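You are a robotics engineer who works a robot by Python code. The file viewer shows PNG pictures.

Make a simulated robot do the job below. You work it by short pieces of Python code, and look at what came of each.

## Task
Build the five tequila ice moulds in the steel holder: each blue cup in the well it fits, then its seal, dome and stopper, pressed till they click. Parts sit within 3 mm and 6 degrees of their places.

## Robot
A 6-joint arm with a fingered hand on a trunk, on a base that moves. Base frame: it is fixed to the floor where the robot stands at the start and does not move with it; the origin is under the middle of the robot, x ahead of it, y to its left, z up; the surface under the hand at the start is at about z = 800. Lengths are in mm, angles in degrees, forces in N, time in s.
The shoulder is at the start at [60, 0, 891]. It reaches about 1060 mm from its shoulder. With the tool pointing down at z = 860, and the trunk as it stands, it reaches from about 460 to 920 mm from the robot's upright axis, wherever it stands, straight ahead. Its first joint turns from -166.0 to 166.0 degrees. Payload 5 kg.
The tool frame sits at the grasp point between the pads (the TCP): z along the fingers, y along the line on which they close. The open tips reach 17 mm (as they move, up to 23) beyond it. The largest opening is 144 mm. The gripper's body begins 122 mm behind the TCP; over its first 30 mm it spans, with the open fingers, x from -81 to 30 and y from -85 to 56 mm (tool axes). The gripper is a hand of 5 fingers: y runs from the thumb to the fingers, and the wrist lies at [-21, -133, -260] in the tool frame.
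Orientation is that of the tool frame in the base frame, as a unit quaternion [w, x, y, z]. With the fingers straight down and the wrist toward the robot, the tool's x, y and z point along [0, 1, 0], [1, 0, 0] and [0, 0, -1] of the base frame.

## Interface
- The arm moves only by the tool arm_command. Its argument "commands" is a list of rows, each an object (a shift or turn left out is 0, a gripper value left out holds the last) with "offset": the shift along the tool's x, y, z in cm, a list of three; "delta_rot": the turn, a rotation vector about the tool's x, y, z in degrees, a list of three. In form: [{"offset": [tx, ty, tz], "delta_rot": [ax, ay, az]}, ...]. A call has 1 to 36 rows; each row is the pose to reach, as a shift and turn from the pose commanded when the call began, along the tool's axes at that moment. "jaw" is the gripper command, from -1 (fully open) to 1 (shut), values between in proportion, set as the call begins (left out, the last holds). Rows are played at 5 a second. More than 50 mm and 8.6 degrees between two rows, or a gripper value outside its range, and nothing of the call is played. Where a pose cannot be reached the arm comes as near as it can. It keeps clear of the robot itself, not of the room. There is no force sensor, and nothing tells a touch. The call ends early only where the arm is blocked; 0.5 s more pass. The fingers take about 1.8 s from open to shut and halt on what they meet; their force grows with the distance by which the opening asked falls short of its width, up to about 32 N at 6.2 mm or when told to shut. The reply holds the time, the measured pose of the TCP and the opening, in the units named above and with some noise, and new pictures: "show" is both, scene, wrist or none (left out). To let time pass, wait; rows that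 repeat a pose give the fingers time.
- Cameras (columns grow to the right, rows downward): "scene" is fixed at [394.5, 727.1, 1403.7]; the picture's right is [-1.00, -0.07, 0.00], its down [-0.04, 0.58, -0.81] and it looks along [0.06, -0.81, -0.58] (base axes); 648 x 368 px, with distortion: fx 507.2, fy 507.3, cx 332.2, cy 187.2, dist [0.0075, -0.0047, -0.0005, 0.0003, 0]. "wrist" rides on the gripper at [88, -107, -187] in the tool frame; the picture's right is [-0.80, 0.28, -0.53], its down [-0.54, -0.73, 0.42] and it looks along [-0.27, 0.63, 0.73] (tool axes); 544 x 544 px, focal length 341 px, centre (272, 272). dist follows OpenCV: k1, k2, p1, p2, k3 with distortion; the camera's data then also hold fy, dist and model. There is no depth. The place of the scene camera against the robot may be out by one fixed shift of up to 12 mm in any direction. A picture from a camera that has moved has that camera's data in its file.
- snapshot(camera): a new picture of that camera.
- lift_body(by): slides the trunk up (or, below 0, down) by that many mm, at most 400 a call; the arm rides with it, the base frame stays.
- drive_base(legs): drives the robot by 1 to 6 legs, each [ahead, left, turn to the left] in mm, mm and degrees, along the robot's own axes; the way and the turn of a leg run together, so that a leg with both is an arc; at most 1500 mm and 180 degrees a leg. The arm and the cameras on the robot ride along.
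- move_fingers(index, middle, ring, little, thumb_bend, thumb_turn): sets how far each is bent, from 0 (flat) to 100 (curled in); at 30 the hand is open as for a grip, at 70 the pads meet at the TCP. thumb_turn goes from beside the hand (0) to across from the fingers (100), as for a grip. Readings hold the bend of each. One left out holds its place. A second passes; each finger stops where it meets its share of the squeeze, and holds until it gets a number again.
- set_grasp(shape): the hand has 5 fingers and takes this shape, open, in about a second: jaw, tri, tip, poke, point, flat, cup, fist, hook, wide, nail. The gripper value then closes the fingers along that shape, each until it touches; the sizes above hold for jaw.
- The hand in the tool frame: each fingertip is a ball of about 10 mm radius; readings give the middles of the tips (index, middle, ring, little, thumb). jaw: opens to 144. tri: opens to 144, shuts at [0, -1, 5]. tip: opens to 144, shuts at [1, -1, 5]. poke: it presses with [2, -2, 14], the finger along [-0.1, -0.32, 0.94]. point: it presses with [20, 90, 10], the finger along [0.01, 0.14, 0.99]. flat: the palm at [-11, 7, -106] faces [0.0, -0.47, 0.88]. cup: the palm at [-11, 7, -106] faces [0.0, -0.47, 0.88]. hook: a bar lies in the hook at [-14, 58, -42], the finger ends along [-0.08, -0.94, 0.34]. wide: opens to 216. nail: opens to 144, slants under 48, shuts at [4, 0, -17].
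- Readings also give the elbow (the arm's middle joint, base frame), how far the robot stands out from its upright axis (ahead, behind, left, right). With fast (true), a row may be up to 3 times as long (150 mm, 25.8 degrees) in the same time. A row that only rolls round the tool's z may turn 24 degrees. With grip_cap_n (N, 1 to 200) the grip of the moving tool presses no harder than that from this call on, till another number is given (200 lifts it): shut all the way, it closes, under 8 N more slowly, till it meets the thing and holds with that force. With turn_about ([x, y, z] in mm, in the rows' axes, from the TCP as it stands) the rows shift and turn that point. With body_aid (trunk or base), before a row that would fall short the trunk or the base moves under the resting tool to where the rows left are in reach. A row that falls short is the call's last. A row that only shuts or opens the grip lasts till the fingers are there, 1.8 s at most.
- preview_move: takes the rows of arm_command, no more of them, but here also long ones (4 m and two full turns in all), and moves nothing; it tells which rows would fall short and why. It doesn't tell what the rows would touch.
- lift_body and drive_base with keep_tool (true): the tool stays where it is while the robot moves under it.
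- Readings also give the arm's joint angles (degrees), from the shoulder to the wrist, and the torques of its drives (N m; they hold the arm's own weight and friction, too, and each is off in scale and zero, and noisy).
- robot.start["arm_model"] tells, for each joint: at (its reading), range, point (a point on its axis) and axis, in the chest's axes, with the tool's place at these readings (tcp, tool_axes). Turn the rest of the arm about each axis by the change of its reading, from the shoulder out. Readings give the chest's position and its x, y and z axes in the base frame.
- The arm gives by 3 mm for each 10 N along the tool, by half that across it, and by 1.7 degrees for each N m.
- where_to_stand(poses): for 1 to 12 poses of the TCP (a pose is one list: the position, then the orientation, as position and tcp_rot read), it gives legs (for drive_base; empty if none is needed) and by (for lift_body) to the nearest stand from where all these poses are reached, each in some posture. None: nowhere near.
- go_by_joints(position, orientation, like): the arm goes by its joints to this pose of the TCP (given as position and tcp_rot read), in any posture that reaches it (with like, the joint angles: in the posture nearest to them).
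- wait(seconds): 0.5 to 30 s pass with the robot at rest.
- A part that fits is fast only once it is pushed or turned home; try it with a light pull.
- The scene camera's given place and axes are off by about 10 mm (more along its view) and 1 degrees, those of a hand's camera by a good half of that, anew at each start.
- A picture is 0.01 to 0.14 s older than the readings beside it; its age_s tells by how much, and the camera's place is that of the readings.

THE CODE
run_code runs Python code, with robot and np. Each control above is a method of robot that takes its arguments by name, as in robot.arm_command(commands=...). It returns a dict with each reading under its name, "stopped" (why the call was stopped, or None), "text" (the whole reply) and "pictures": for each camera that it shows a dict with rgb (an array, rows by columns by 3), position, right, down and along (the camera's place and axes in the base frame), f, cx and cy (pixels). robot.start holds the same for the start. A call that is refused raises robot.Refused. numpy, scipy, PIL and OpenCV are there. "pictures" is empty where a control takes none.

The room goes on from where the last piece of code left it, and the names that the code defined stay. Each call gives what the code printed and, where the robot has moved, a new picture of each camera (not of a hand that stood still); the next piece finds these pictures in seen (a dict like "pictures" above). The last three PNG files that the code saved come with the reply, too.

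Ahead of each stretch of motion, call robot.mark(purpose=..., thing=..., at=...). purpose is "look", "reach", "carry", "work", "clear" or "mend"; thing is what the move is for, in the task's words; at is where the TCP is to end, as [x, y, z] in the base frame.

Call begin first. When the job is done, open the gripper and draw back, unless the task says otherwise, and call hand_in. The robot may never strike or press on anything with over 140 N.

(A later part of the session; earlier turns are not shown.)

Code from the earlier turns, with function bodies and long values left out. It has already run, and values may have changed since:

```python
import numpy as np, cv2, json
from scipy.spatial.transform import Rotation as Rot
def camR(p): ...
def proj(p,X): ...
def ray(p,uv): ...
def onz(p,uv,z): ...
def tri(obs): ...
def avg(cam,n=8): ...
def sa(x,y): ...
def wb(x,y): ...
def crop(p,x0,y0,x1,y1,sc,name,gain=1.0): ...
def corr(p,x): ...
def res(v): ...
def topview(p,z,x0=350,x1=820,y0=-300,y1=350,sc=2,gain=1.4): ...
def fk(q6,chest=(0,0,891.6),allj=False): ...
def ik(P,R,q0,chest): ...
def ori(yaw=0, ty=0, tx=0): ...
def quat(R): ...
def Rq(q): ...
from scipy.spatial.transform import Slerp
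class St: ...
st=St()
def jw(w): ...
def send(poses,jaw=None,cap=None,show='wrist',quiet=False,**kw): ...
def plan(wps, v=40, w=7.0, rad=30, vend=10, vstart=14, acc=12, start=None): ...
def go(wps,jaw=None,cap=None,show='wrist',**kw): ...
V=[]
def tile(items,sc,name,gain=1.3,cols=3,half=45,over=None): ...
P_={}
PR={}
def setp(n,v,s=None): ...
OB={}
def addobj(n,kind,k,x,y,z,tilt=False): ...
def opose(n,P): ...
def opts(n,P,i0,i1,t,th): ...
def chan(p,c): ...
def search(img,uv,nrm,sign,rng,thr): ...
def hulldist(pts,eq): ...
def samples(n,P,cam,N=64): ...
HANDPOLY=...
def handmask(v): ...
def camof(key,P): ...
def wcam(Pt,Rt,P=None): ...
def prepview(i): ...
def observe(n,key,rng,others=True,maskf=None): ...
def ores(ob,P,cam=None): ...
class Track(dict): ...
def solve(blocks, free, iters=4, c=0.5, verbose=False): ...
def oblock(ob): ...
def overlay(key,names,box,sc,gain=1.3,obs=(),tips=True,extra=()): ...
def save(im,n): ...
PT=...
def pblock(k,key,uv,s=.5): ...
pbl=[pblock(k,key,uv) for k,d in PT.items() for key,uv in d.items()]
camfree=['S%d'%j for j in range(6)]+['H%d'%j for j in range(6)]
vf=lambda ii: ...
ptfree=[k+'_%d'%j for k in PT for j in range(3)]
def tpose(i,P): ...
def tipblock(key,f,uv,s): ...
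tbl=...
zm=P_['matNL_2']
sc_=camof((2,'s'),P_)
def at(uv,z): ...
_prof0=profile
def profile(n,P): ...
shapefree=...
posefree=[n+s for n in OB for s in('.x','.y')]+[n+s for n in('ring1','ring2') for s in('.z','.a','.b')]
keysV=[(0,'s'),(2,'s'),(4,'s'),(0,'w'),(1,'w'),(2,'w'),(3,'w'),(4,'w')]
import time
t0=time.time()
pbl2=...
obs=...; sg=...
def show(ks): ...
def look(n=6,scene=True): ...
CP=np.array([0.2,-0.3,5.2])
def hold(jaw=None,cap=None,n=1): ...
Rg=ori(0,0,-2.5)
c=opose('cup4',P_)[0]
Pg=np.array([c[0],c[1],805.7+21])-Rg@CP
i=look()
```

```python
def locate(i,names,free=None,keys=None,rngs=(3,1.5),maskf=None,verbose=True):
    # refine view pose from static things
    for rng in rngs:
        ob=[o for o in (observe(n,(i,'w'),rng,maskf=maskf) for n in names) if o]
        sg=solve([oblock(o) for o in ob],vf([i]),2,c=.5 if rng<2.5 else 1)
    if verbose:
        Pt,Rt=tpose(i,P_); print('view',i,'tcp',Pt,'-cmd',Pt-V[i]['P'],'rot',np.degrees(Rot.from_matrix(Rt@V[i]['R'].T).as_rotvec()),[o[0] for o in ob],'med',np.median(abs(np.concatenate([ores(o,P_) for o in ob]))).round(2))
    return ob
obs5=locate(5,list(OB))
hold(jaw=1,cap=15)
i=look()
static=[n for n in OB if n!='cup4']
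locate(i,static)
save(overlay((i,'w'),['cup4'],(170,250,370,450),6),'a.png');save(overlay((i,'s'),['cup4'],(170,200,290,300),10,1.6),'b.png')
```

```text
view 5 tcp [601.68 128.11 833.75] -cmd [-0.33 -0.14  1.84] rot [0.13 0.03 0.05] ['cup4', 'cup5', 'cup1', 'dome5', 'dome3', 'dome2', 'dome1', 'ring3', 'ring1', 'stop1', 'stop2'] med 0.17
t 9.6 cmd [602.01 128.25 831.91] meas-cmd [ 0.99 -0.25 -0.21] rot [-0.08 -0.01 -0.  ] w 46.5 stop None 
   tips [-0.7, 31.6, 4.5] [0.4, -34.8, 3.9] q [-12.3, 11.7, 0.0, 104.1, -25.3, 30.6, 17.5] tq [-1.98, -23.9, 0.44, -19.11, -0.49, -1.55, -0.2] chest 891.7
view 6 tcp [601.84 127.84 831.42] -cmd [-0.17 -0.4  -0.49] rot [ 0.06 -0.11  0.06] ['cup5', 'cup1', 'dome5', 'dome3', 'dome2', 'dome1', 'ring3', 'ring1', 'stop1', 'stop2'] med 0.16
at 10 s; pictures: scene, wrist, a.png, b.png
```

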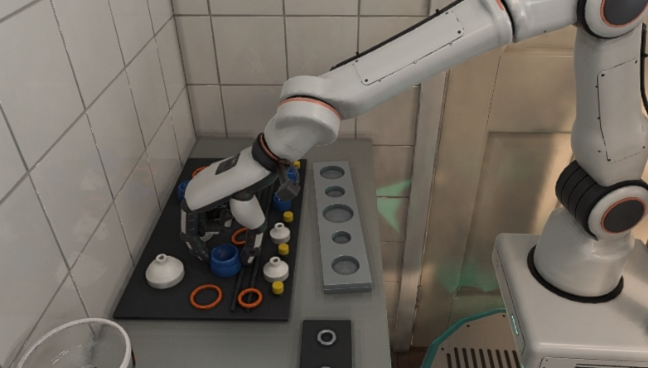

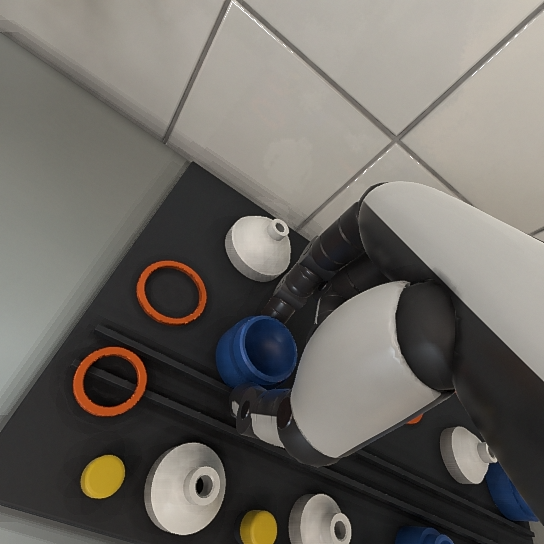

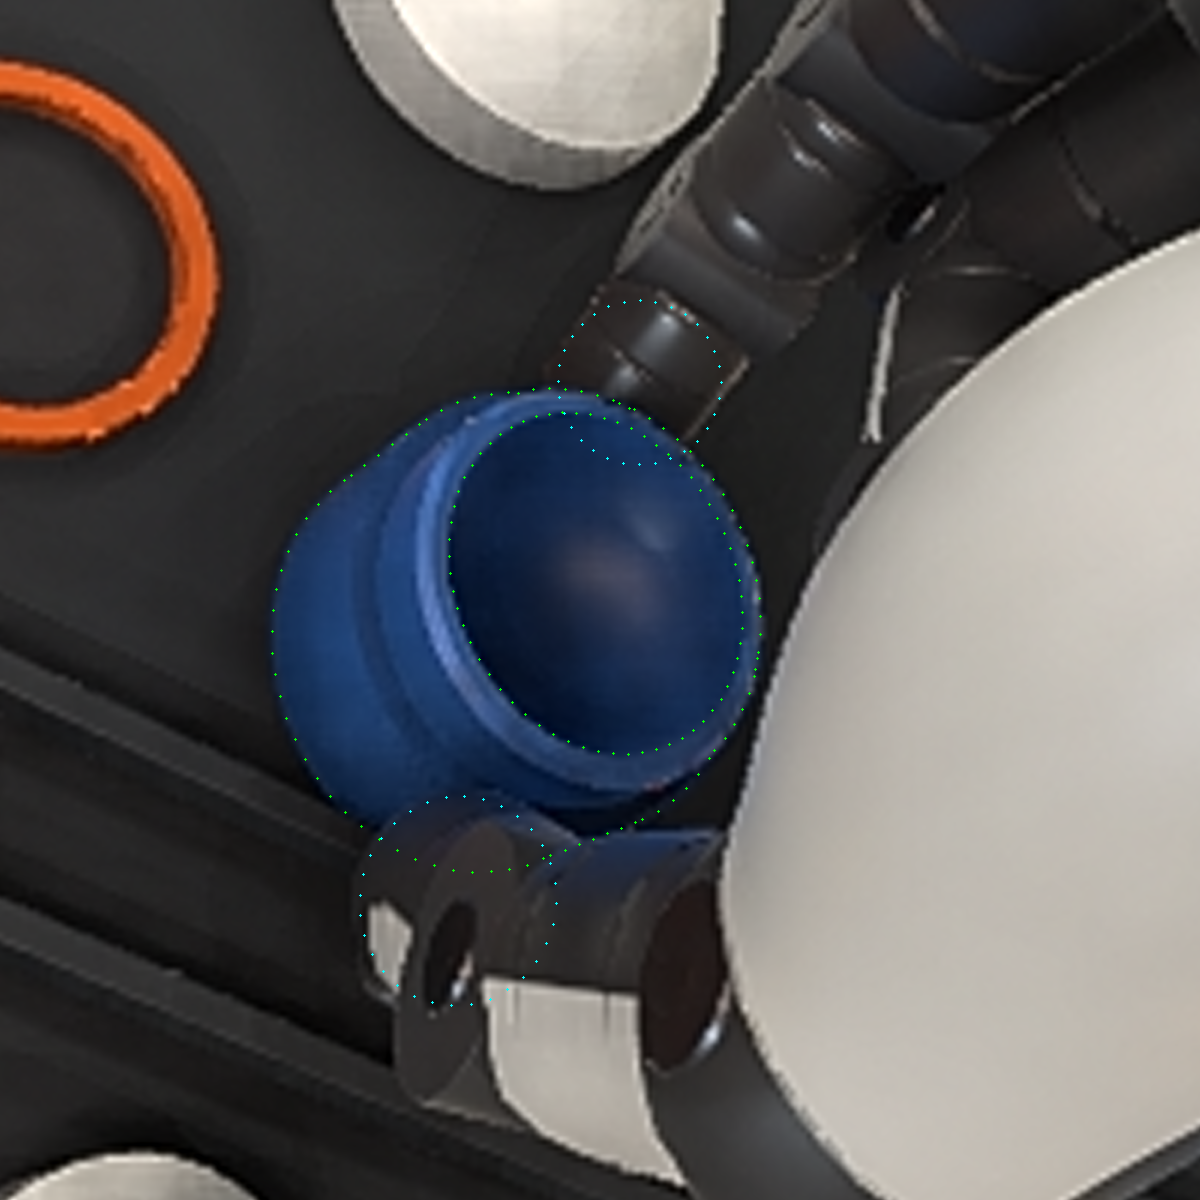

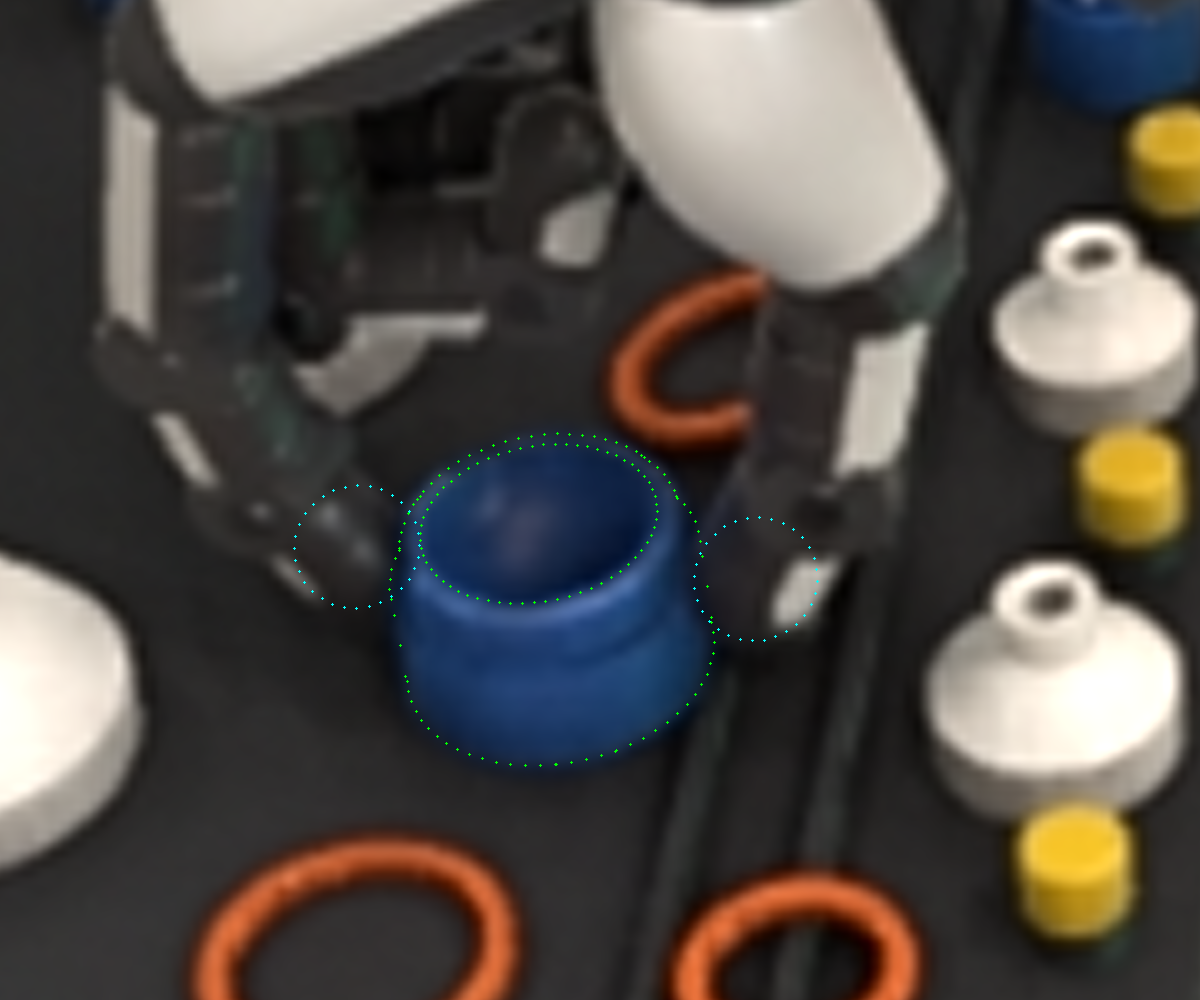

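```python
lib2=r'''
def handmask(v):
    if '_hm' in v: return v['_hm']
    m=np.zeros((544,544),np.uint8); cv2.fillPoly(m,[HANDPOLY],1)
    r=v['r'] or robot.start; cam=wcam(np.zeros(3),np.eye(3))
    t=np.array(r['fingertips'][4]); u=proj(cam,t)[0]; rad=341*11.5/((t-cam['position'])@cam['along'])
    th=np.arange(16)*np.pi/8
    pts=np.vstack([u+rad*np.c_[np.cos(th),np.sin(th)],[[305,u[1]-16],[305,u[1]+55],[u[0]-8,u[1]+36]]])
    cv2.fillConvexPoly(m,cv2.convexHull(pts.astype(np.int32)),1)
    w=r['width']
    if w<60:
        s=(60-w)/60; cv2.fillConvexPoly(m,cv2.convexHull(np.array([(300,330-12*s),(290-8*s,370),(288-8*s,400),(330,400),(330,300)]).astype(np.int32)),1)
    v['_hm']=m; return m
def setpose(n,c,R=None,s=(1.0,3.0)):
    OB[n].pop('on',None)
    for k,v in zip('xyz',c): setp(n+'.'+k,v,s[0])
    ab=[0,0]
    if R is not None:
        a=R[:,2]; ax=np.cross([0,0,1],a); nn=np.linalg.norm(ax)
        if nn>1e-9: ab=ax/nn*np.degrees(np.arctan2(nn,a[2]))
    setp(n+'.a',ab[0],s[1]); setp(n+'.b',ab[1],s[1])
REL={}
def attach(n,i):
    Pt,Rt=tpose(i,P_); c,R=opose(n,P_); REL[n]=(Rt.T@(c-Pt),Rt.T@R)
def fitobj(n,i,rngs=(5,3,1.5,1.5),dofs='xyzab',cams='ws',maskf=None):
    for rng in rngs:
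        ob=[o for o in (observe(n,(i,c),rng if c=='w' else min(max(rng/2,1.2),3),maskf=maskf) for c in cams) if o]
        if not ob: print('nothing seen of',n); return []
        sg=solve([oblock(o) for o in ob],[n+'.'+k for k in dofs],2,c=.4 if rng<2.5 else rng/3)
    print(n,'at',opose(n,P_)[0],'tilt',np.array([P_[n+'.a'],P_[n+'.b']]),'sd',np.array(list(sg.values())),[(o[1][1],len(o[2]),float(np.median(abs(ores(o,P_))).round(2))) for o in ob])
    return ob
def inhand(n,i,s=(1.0,4.0),**kw):
    Pt,Rt=tpose(i,P_); setpose(n,Pt+Rt@REL[n][0],Rt@REL[n][1],s); old=REL[n][0]
    ob=fitobj(n,i,**kw); attach(n,i); print('   rel',REL[n][0],'change',REL[n][0]-old); return ob
def views(i,names,X,obs=(),hw=75,hs=36,name='a.png',gain=1.5):
    u=proj(camof((i,'w'),P_),X)[0]; a=overlay((i,'w'),names,(u[0]-hw,u[1]-hw,u[0]+hw,u[1]+hw),750/(2*hw),gain,obs=obs)
    u=proj(camof((i,'s'),P_),X)[0]; b=overlay((i,'s'),names,(u[0]-hs,u[1]-hs,u[0]+hs,u[1]+hs),750/(2*hs),gain*1.2,obs=obs)
    h=min(len(a),len(b)); save(np.hstack([a[:h],b[:h]]),name)
'''
open('lib2.py','w').write(lib2); exec(lib2)
n='cup4'; c=opose(n,P_)[0]; setpose(n,c,None,(1,2)); PR[n+'.z']=(c[2],.2)
fitobj(n,6); attach(n,6); print(REL[n])
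wl=opose('well4',P_)[0]
Pt=wl+[0,0,5]-st.R@REL[n][0]
robot.mark(purpose='carry',thing='blue cup',at=list(Pt-[0,0,13]))
go([(st.P+[0,0,62],st.R),(np.r_[Pt[:2],893],st.R),(Pt,st.R)],v=42,vend=5,rad=35)
i=look()
ob=locate(i,[m for m in OB if m not in(n,'well4')])
ob=inhand(n,i); print('to well',wl-opose(n,P_)[0])
views(i,[n,'well4','well2'],wl+[0,0,15],ob)
```

```text
cup4 at [601.7  128.42 806.11] tilt [-0.17  0.13] sd [0.15 0.11 0.16 0.24 0.28] [('w', 125, 0.12), ('s', 97, 0.14)]
(array([ 0.55, -1.29, 25.28]), array([[-0.  ,  1.  ,  0.  ],
       [ 1.  ,  0.  ,  0.05],
       [ 0.05,  0.  , -1.  ]]))
t 12.7 cmd [ 443.6  -149.68  847.34] meas-cmd [-1.1  -2.12  1.16] rot [ 0.08 -0.01  0.  ] w 46.9 stop None 
   tips [-0.7, 31.6, 4.5] [0.4, -34.8, 3.9] q [27.9, -8.9, 0.0, 124.8, 23.9, 38.0, -61.4] tq [-2.74, -15.42, 0.04, -18.53, 1.18, -0.71, -0.16] chest 890.1
view 7 tcp [ 442.24 -151.71  848.93] -cmd [-1.36 -2.03  1.59] rot [0.3  0.05 0.17] ['cup5', 'cup3', 'cup1', 'cup2', 'dome4', 'dome3', 'dome1', 'ring2', 'ring4', 'ring5', 'stop3', 'stop4', 'well5', 'well2'] med 0.23
cup4 at [ 442.03 -151.25  823.73] tilt [-0.12  0.23] sd [0.17 0.11 0.21 0.25 0.28] [('w', 130, 0.08), ('s', 121, 0.29)]
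   rel [ 0.33 -1.28 25.16] change [-0.22  0.01 -0.12]
to well [ 1.38  2.13 -6.71]
at 13 s; pictures: scene, wrist, a.png
```

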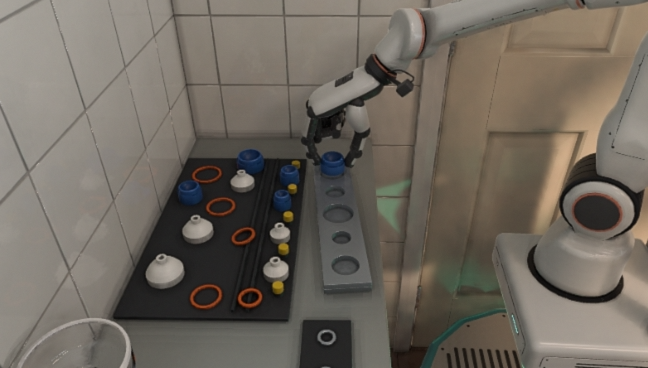

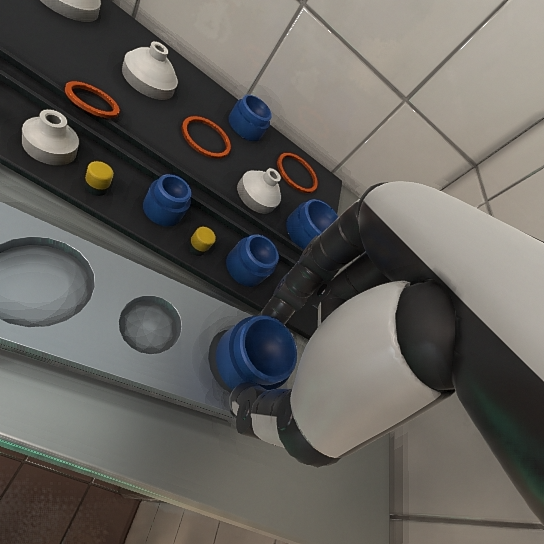

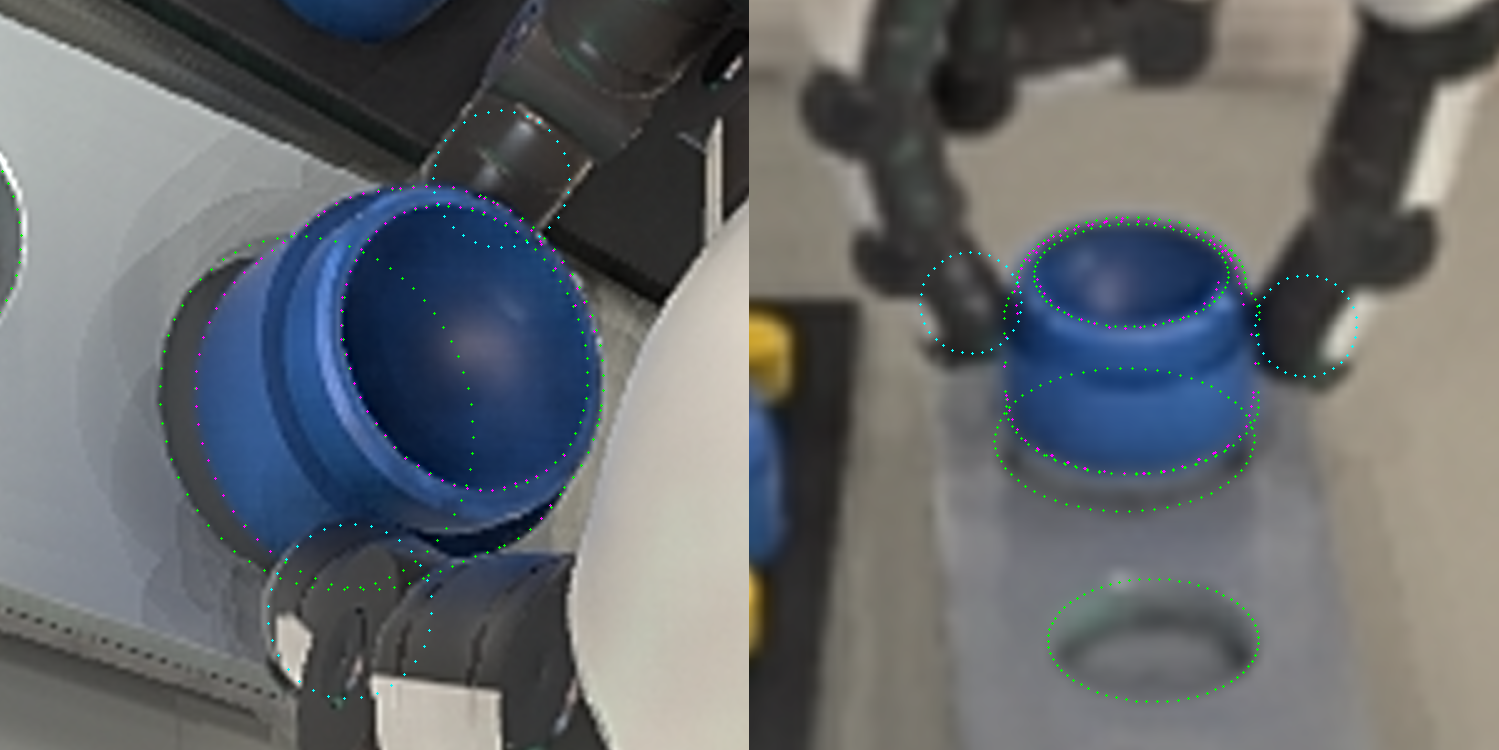

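```python
def wait(t=0.5):
    r=robot.wait(seconds=t); st.last=r; print('t',r['time_s'],'meas-cmd',np.array(r['position'])-st.P,'tq',r['joint torques'],'q',r['joint angles']); return r
wait(0.8)
i=look()
locate(i,[m for m in OB if m not in(n,'well4')])
# global refinement
cup4_now={k:P_['cup4.'+k] for k in 'xyzab'}
OBS=[]
setpose('cup4',[601.93,128.45,806.18],None,(5,1)); OB['cup4']['on']='zmat'
for rng in (2,1.5):
    OBS=[o for o in (observe(m,key,rng) for m in OB for key in keysV+[(5,'w')]) if o]
    OBS+=[o for o in (observe(m,(j,'w'),rng) for m in OB if m not in('cup4','well4') for j in (6,7,8)) if o]
    sg=solve([oblock(o) for o in OBS]+pbl2+tbl,camfree+vf(range(9))+ptfree+shapefree+posefree,2,c=.4,verbose=True)
show(camfree);show(shapefree)
for m in OB: print(m,opose(m,P_)[0],round(P_[m+'.a'],1),round(P_[m+'.b'],1))
for j in range(9): print(j,np.array([P_['v%d_%d'%(j,k)] for k in range(6)]),tpose(j,P_)[0]-V[j]['P'])
ob=inhand(n,i); wl=opose('well4',P_)[0]; print('to well',wl-opose(n,P_)[0])
views(i,[n,'well4','well2'],wl+[0,0,15],ob)
save(overlay((i,'w'),OB,(0,0,360,420),4,1.2,obs=OBS),'b.png')
```

```text
t 13.5 meas-cmd [-1.1  -2.12  1.66] tq [-1.98, -14.58, 0.78, -18.63, 1.13, -0.58, -0.3] q [27.9, -9.0, 0.0, 124.8, 23.8, 37.9, -61.2]
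view 8 tcp [ 442.23 -151.65  849.49] -cmd [-1.37 -1.98  2.15] rot [ 0.2  -0.02  0.14] ['cup5', 'cup3', 'cup1', 'cup2', 'dome4', 'dome3', 'dome1', 'ring2', 'ring4', 'ring5', 'stop3', 'stop4', 'well5', 'well2'] med 0.23
n 16092 med 0.12
n 16003 med 0.118
{'S0': (8.83, 1.06), 'S1': (3.68, 0.72), 'S2': (-3.74, 1.55), 'S3': (-0.1, 0.03), 'S4': (-0.37, 0.06), 'S5': (-0.25, 0.05), 'H0': (-1.44, 1.05), 'H1': (3.39, 0.69), 'H2': (-4.31, 1.02), 'H3': (0.29, 0.05), 'H4': (-0.02, 0.05), 'H5': (-0.34, 0.07)}
{'cR1': (16.38, 0.06), 'cR2': (19.35, 0.07), 'cR3': (22.22, 0.08), 'cR4': (25.36, 0.07), 'cR5': (28.24, 0.08), 'cH1': (30.72, 0.11), 'cH2': (30.71, 0.12), 'cH3': (30.51, 0.12), 'cH4': (30.67, 0.14), 'cH5': (30.58, 0.12), 'rR1': (17.82, 0.04), 'rR2': (20.72, 0.07), 'rR3': (23.78, 0.05), 'rR4': (26.69, 0.07), 'rR5': (29.67, 0.08), 'dR1': (17.32, 0.05), 'dR2': (20.29, 0.04), 'dR3': (23.19, 0.07), 'dR4': (26.22, 0.08), 'dR5': (29.29, 0.07), 'dH1': (26.83, 0.1), 'dH2': (29.7, 0.14), 'dH3': (32.89, 0.11), 'dH4': (35.88, 0.12), 'dH5': (38.92, 0.11), 'wR1': (17.04, 0.07), 'wR2': (20.07, 0.04), 'wR3': (23.03, 0.06), 'wR4': (25.96, 0.08), 'wR5': (29.1, 0.05), 'c_sh': (2.95, 0.06), 'c_nh': (9.65, 0.15), 'c_ch': (1.25, 0.13), 'c_cr': (0.86, 0.08), 'c_in': (6.22, 0.06), 'c_bc': (0.4, 0.1), 'r_h': (3.2, 0.09), 'r_w': (3.81, 0.06), 'd_hk': (11.53, 0.1), 'd_rs': (8.24, 0.06), 'd_hs': (9.75, 0.34), 'd_b': (0.21, 0.01), 'd_rh': (4.27, 0.03), 's_R': (8.37, 0.03), 's_h': (11.29, 0.13), 'zmat': (805.44, 1.02), 'zhold': (816.73, 1.02), 'zstop': (825.16, 1.01), 'e_scup': (-0.01, 0.03), 'e_sring': (0.35, 0.03), 'e_sdome': (0.14, 0.03), 'e_sstop': (-0.19, 0.04), 'e_swell': (0.0, 0.2), 'e_wcup': (0.0, 0.05), 'e_wring': (0.19, 0.04), 'e_wdome': (0.26, 0.04), 'e_wstop': (-0.1, 0.05), 'e_wwell': (0.0, 0.2)}
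cup4 [602.01 128.5  805.44] 0.0 0.0
cup5 [ 621.05 -175.79  805.44] 0.0 0.0
cup3 [716.61 -55.38 805.44] 0.0 0.0
cup1 [532.19 -40.88 805.44] 0.0 0.0
cup2 [ 529.65 -126.44  805.44] 0.0 0.0
dome5 [696.05 155.16 805.44] 0.0 0.0
dome4 [672.07  49.28 805.44] 0.0 0.0
dome3 [ 623.64 -105.78  805.44] 0.0 0.0
dome2 [516.4  140.4  805.44] 0.0 0.0
dome1 [523.2   50.06 805.44] 0.0 0.0
ring3 [617.6  198.2  805.44] 0.0 0.0
ring1 [546.67 202.86 813.08] 0.5 0.4
ring2 [587.21  58.06 810.73] -0.5 13.5
ring4 [651.28 -30.34 805.44] 0.0 0.0
ring5 [ 707.76 -138.79  805.44] 0.0 0.0
stop1 [506.06 183.66 825.16] 0.0 0.0
stop2 [509.91  95.67 825.16] 0.0 0.0
stop3 [513.86   7.49 825.16] 0.0 0.0
stop4 [517.81 -80.59 825.16] 0.0 0.0
stop5 [ 521.75 -168.64  825.16] 0.0 0.0
well3 [403.54 124.66 816.73] 0.0 0.0
well1 [413.56  56.25 816.73] 0.0 0.0
well5 [423.46 -12.09 816.73] 0.0 0.0
well2 [433.46 -80.54 816.73] 0.0 0.0
well4 [ 443.37 -148.85  816.73] 0.0 0.0
0 [-0.1  -0.01  0.76 -0.05  0.01 -0.  ] [-0.42 -0.39  0.1 ]
1 [-0.39 -1.38 -0.11 -0.03  0.08 -0.03] [-0.52 -0.07 -0.68]
2 [-0.28  0.59  0.2   0.01  0.09  0.07] [-1.81 -0.27  0.24]
3 [ 0.93  0.28 -0.15  0.01  0.   -0.01] [-1.65 -0.61  0.98]
4 [-0.47  0.28 -1.14 -0.04  0.03 -0.04] [-0.44 -0.71  0.01]
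5 [ 0.55  0.16 -0.08 -0.01 -0.15 -0.03] [-0.26  0.17  1.35]
6 [ 0.17 -0.4   0.02 -0.03 -0.04 -0.01] [-0.1  -0.1  -0.99]
7 [-0.16  0.21  0.23  0.07  0.03  0.01] [-1.   -2.02  0.56]
8 [-0.18  0.23  0.25  0.09 -0.02 -0.  ] [-1.02 -1.95  1.13]
cup4 at [ 442.52 -151.55  823.03] tilt [-0.39  0.03] sd [0.17 0.11 0.21 0.26 0.28] [('w', 130, 0.07), ('s', 119, 0.33)]
   rel [ 0.05 -1.2  25.41] change [-0.28  0.08  0.25]
to well [ 0.85  2.7  -6.31]
at 14 s; pictures: scene, wrist, a.png, b.png
```

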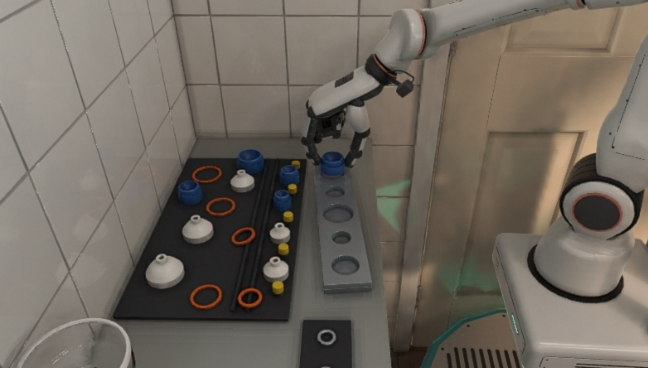

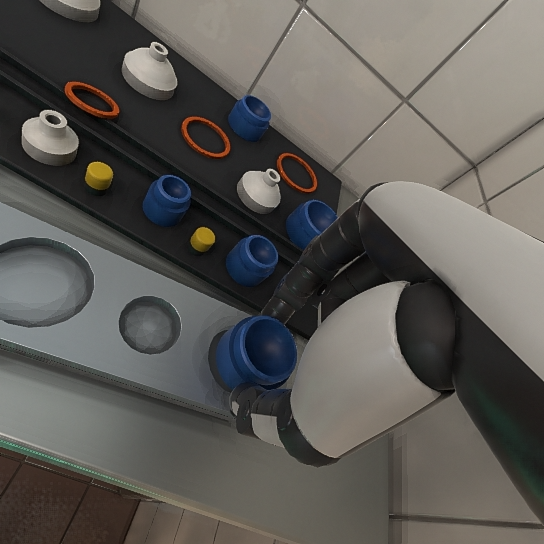

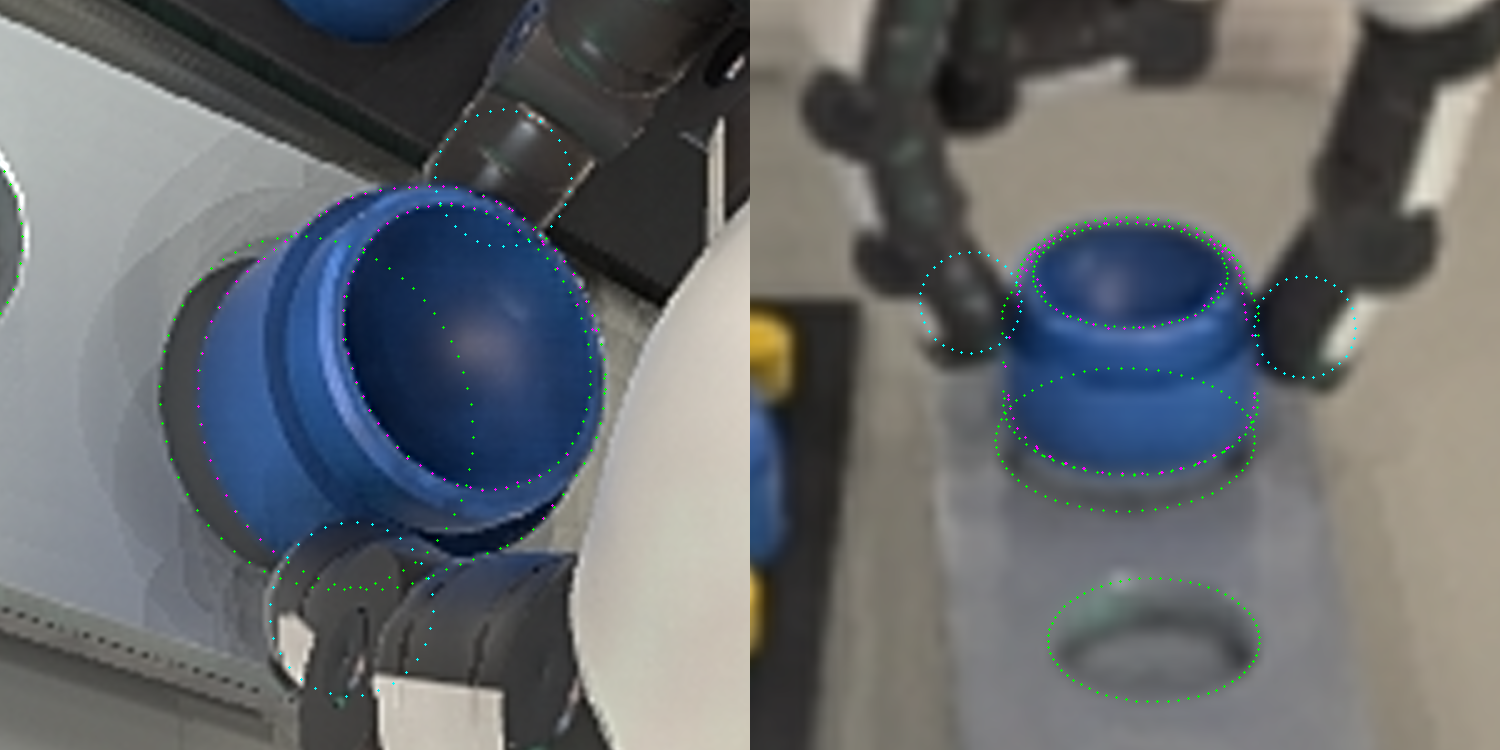

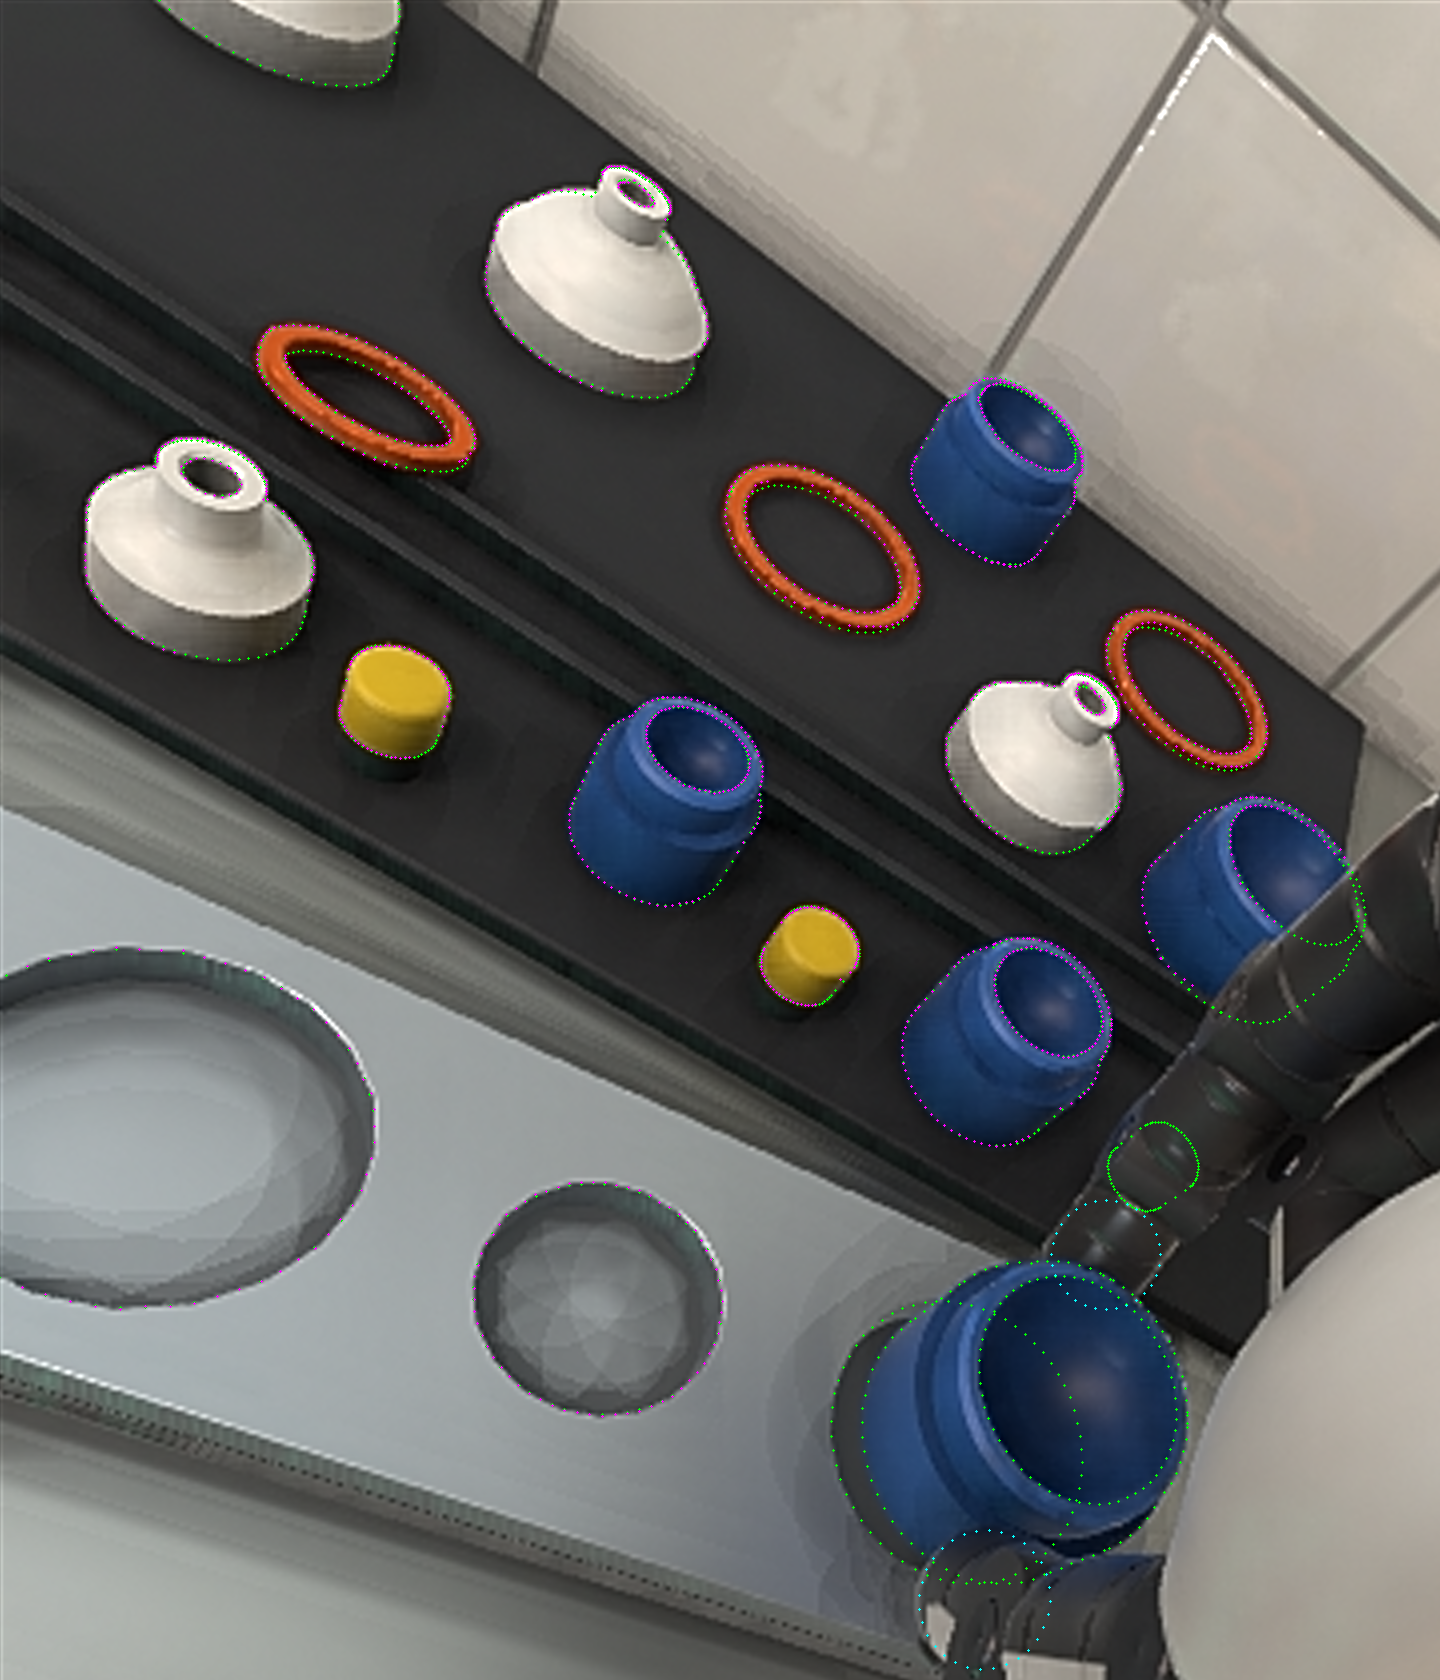

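```python
def statics(*ex): return [m for m in OB if m not in ex and not OB[m].get('hide')]
def nudge(d,R=None,n=2,**kw):
    R=st.R if R is None else R
    sl=Slerp([0,1],Rot.from_matrix([st.R,R]))
    return send([(st.P+np.array(d,float)*(k+1)/n,sl((k+1)/n).as_matrix()) for k in range(n)],**kw)
nudge([1.0,2.5,-4.2])
i=look(); locate(i,statics(n,'well4')); ob=inhand(n,i); print('to well',wl-opose(n,P_)[0])
views(i,[n,'well4','well2'],wl+[0,0,15],ob)
```

```text
t 14.2 cmd [ 444.6  -147.18  843.14] meas-cmd [-0.8  -1.62 -1.04] rot [ 0.08 -0.01  0.  ] w 46.9 stop None 
   tips [-0.7, 31.6, 4.5] [0.4, -34.8, 3.9] q [27.5, -8.8, 0.0, 125.3, 24.5, 37.0, -61.2] tq [-2.58, -14.82, 0.39, -18.26, 1.08, -0.66, -0.1] chest 890.0
view 9 tcp [ 443.19 -149.43  843.22] -cmd [-1.41 -2.26  0.08] rot [0.13 0.01 0.08] ['cup5', 'cup3', 'cup1', 'cup2', 'dome4', 'dome3', 'dome1', 'ring2', 'ring4', 'ring5', 'stop3', 'stop4', 'well5', 'well2'] med 0.13
cup4 at [ 442.9  -149.28  818.16] tilt [-0.47  0.07] sd [0.17 0.11 0.21 0.26 0.28] [('w', 128, 0.08), ('s', 121, 0.31)]
   rel [ 0.09 -1.38 25.03] change [ 0.05 -0.19 -0.38]
to well [ 0.47  0.44 -1.43]
at 14 s; pictures: scene, wrist, a.png
```

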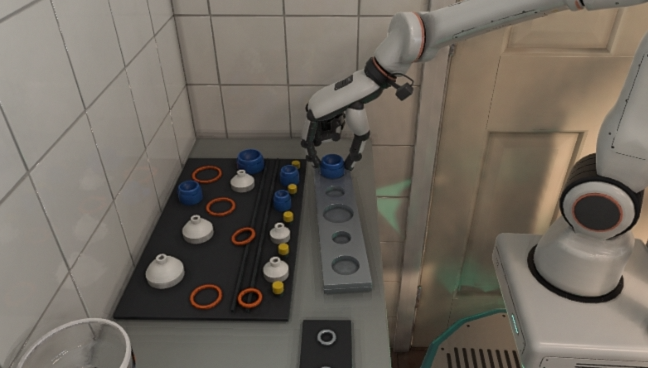

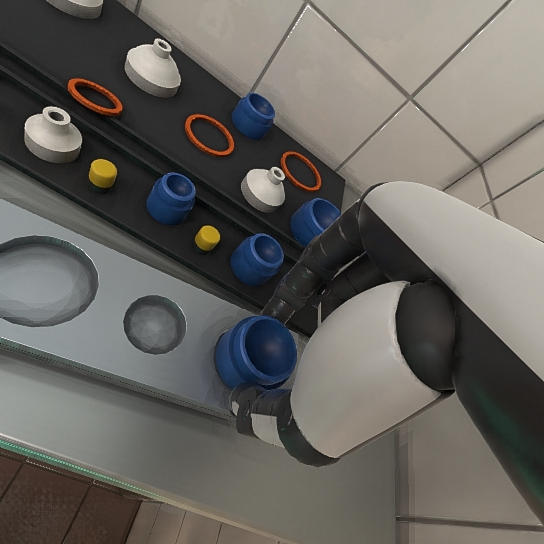

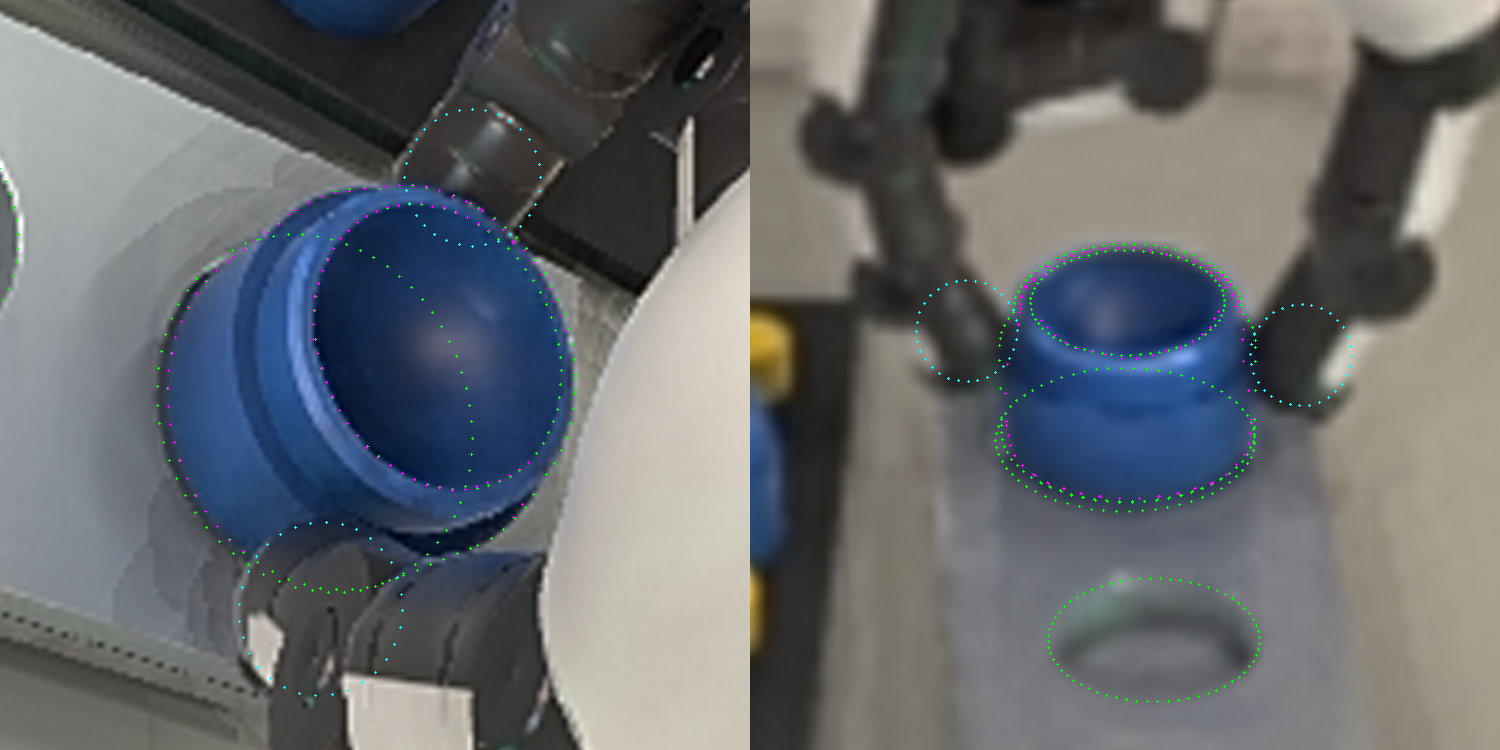

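```python
P0=st.P.copy()
send([(P0+[.3,.4,-z],st.R) for z in (1.0,3.5,6,8.5)])
i=look(); locate(i,statics(n,'well4')); ob=inhand(n,i); print('to well',wl-opose(n,P_)[0])
views(i,[n,'well4','well2'],wl+[0,0,15],ob)
```

```text
t 15.2 cmd [ 444.9  -146.78  834.64] meas-cmd [ 0.4  -1.12  5.16] rot [-0.08 -0.01 -0.  ] w 46.9 stop None 
   tips [-0.7, 31.6, 4.5] [0.4, -34.8, 3.9] q [27.4, -8.3, 0.0, 125.7, 25.2, 36.1, -61.5] tq [-2.7, -10.2, 0.41, -15.17, 0.57, -0.62, -0.42] chest 890.2
view 10 tcp [ 443.6  -148.79  838.13] -cmd [-1.3  -2.02  3.49] rot [0.08 0.02 0.05] ['cup5', 'cup3', 'cup1', 'cup2', 'dome4', 'dome3', 'dome1', 'ring2', 'ring4', 'ring5', 'stop3', 'stop4', 'well5', 'well2'] med 0.12
cup4 at [ 444.92 -149.77  812.81] tilt [-1.9  -2.09] sd [0.21 0.14 0.28 0.29 0.33] [('w', 125, 0.34), ('s', 87, 0.59)]
   rel [-1.02  0.22 25.36] change [-1.11  1.6   0.33]
to well [-1.55  0.93  3.92]
at 15 s; pictures: scene, wrist, a.png
```

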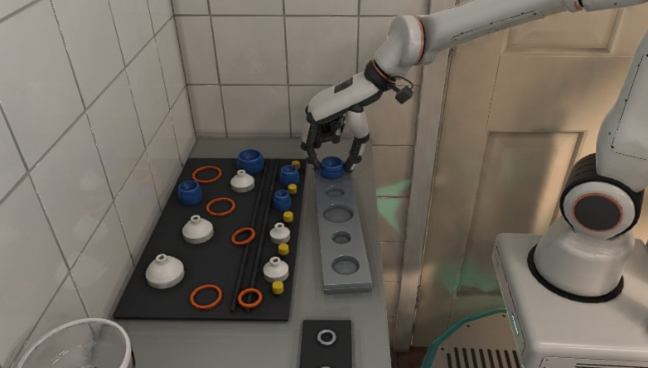

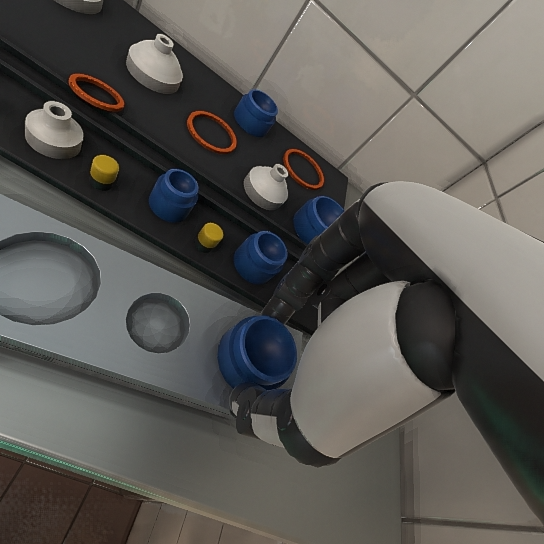

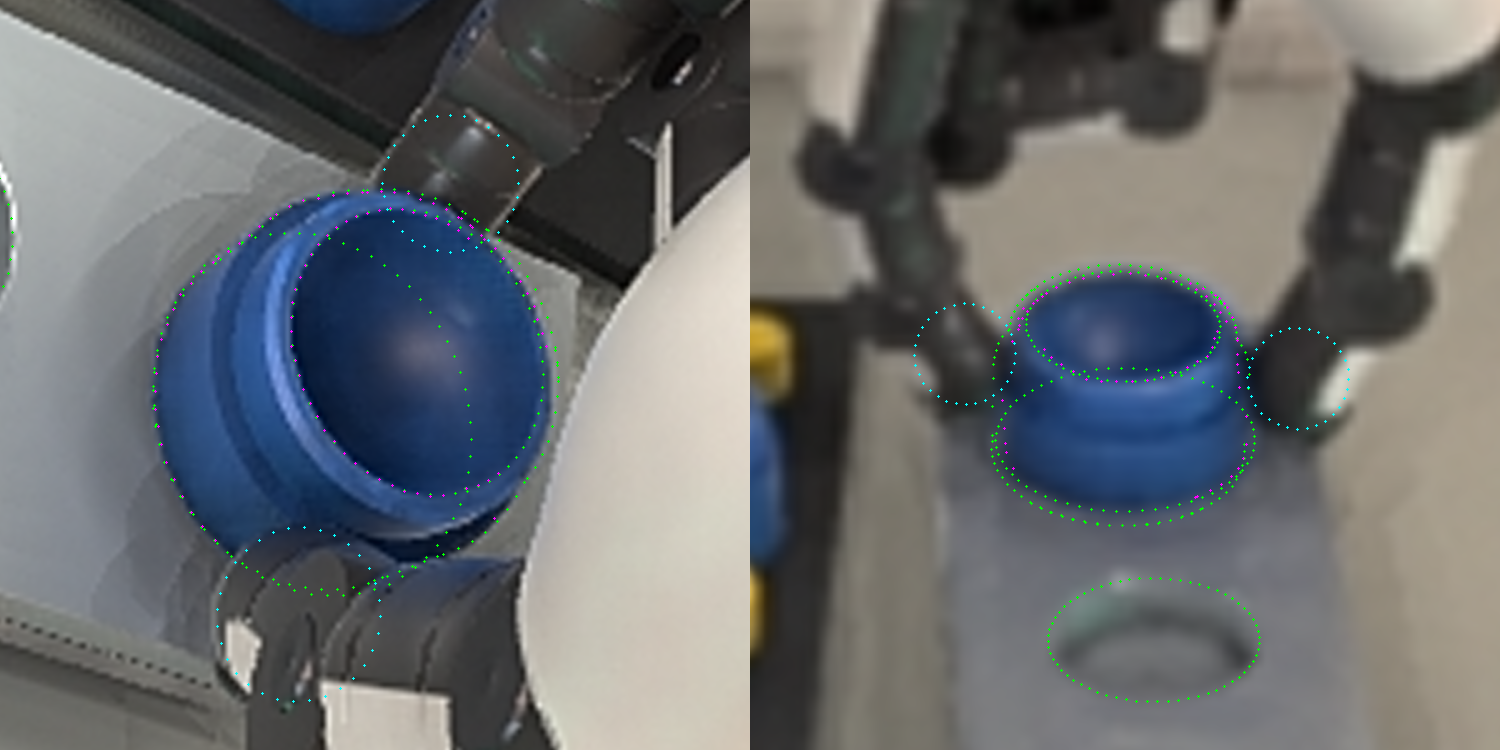

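```python
th=np.arange(90)*np.pi/45
def circ(c,R,N=60): 
    t=np.arange(N)*2*np.pi/N; return np.array(c)+np.c_[R*np.cos(t),R*np.sin(t),0*t]
ims=[]
for key,m in(((8,'w'),'well5'),((8,'w'),'well2'),((3,'w'),'well1')):
    c=opose(m,P_)[0];R=P_['wR'+m[-1]];cam=camof(key,P_)
    d=c-cam['position']; a0=np.arctan2(d[1],d[0])
    zs=np.arange(3,-16,-.1); an=a0+np.radians(np.arange(-80,80,.32))
    A,Z=np.meshgrid(an,zs); X=np.c_[c[0]+R*np.cos(A.ravel()),c[1]+R*np.sin(A.ravel()),c[2]+Z.ravel()]
    uv=proj(cam,X).reshape(*A.shape,2).astype(np.float32)
    im=cv2.remap(np.asarray(V[key[0]][key[1]]['rgb'],np.float32),uv[...,0],uv[...,1],cv2.INTER_CUBIC)
    im=cv2.resize(np.clip((im-30)*2,0,255).astype(np.uint8),None,fx=2,fy=2)
    for z in range(0,-16,-2): cv2.putText(im,'%d -'%z,(2,int((3-z)*20)+4),0,.5,(255,255,0))
    ims.append(im)
save(np.vstack(ims),'a.png')
crop(V[8]['w'],0,190,250,430,6,'b.png',1.5)
```

```text
at 15 s; pictures: a.png, b.png
```

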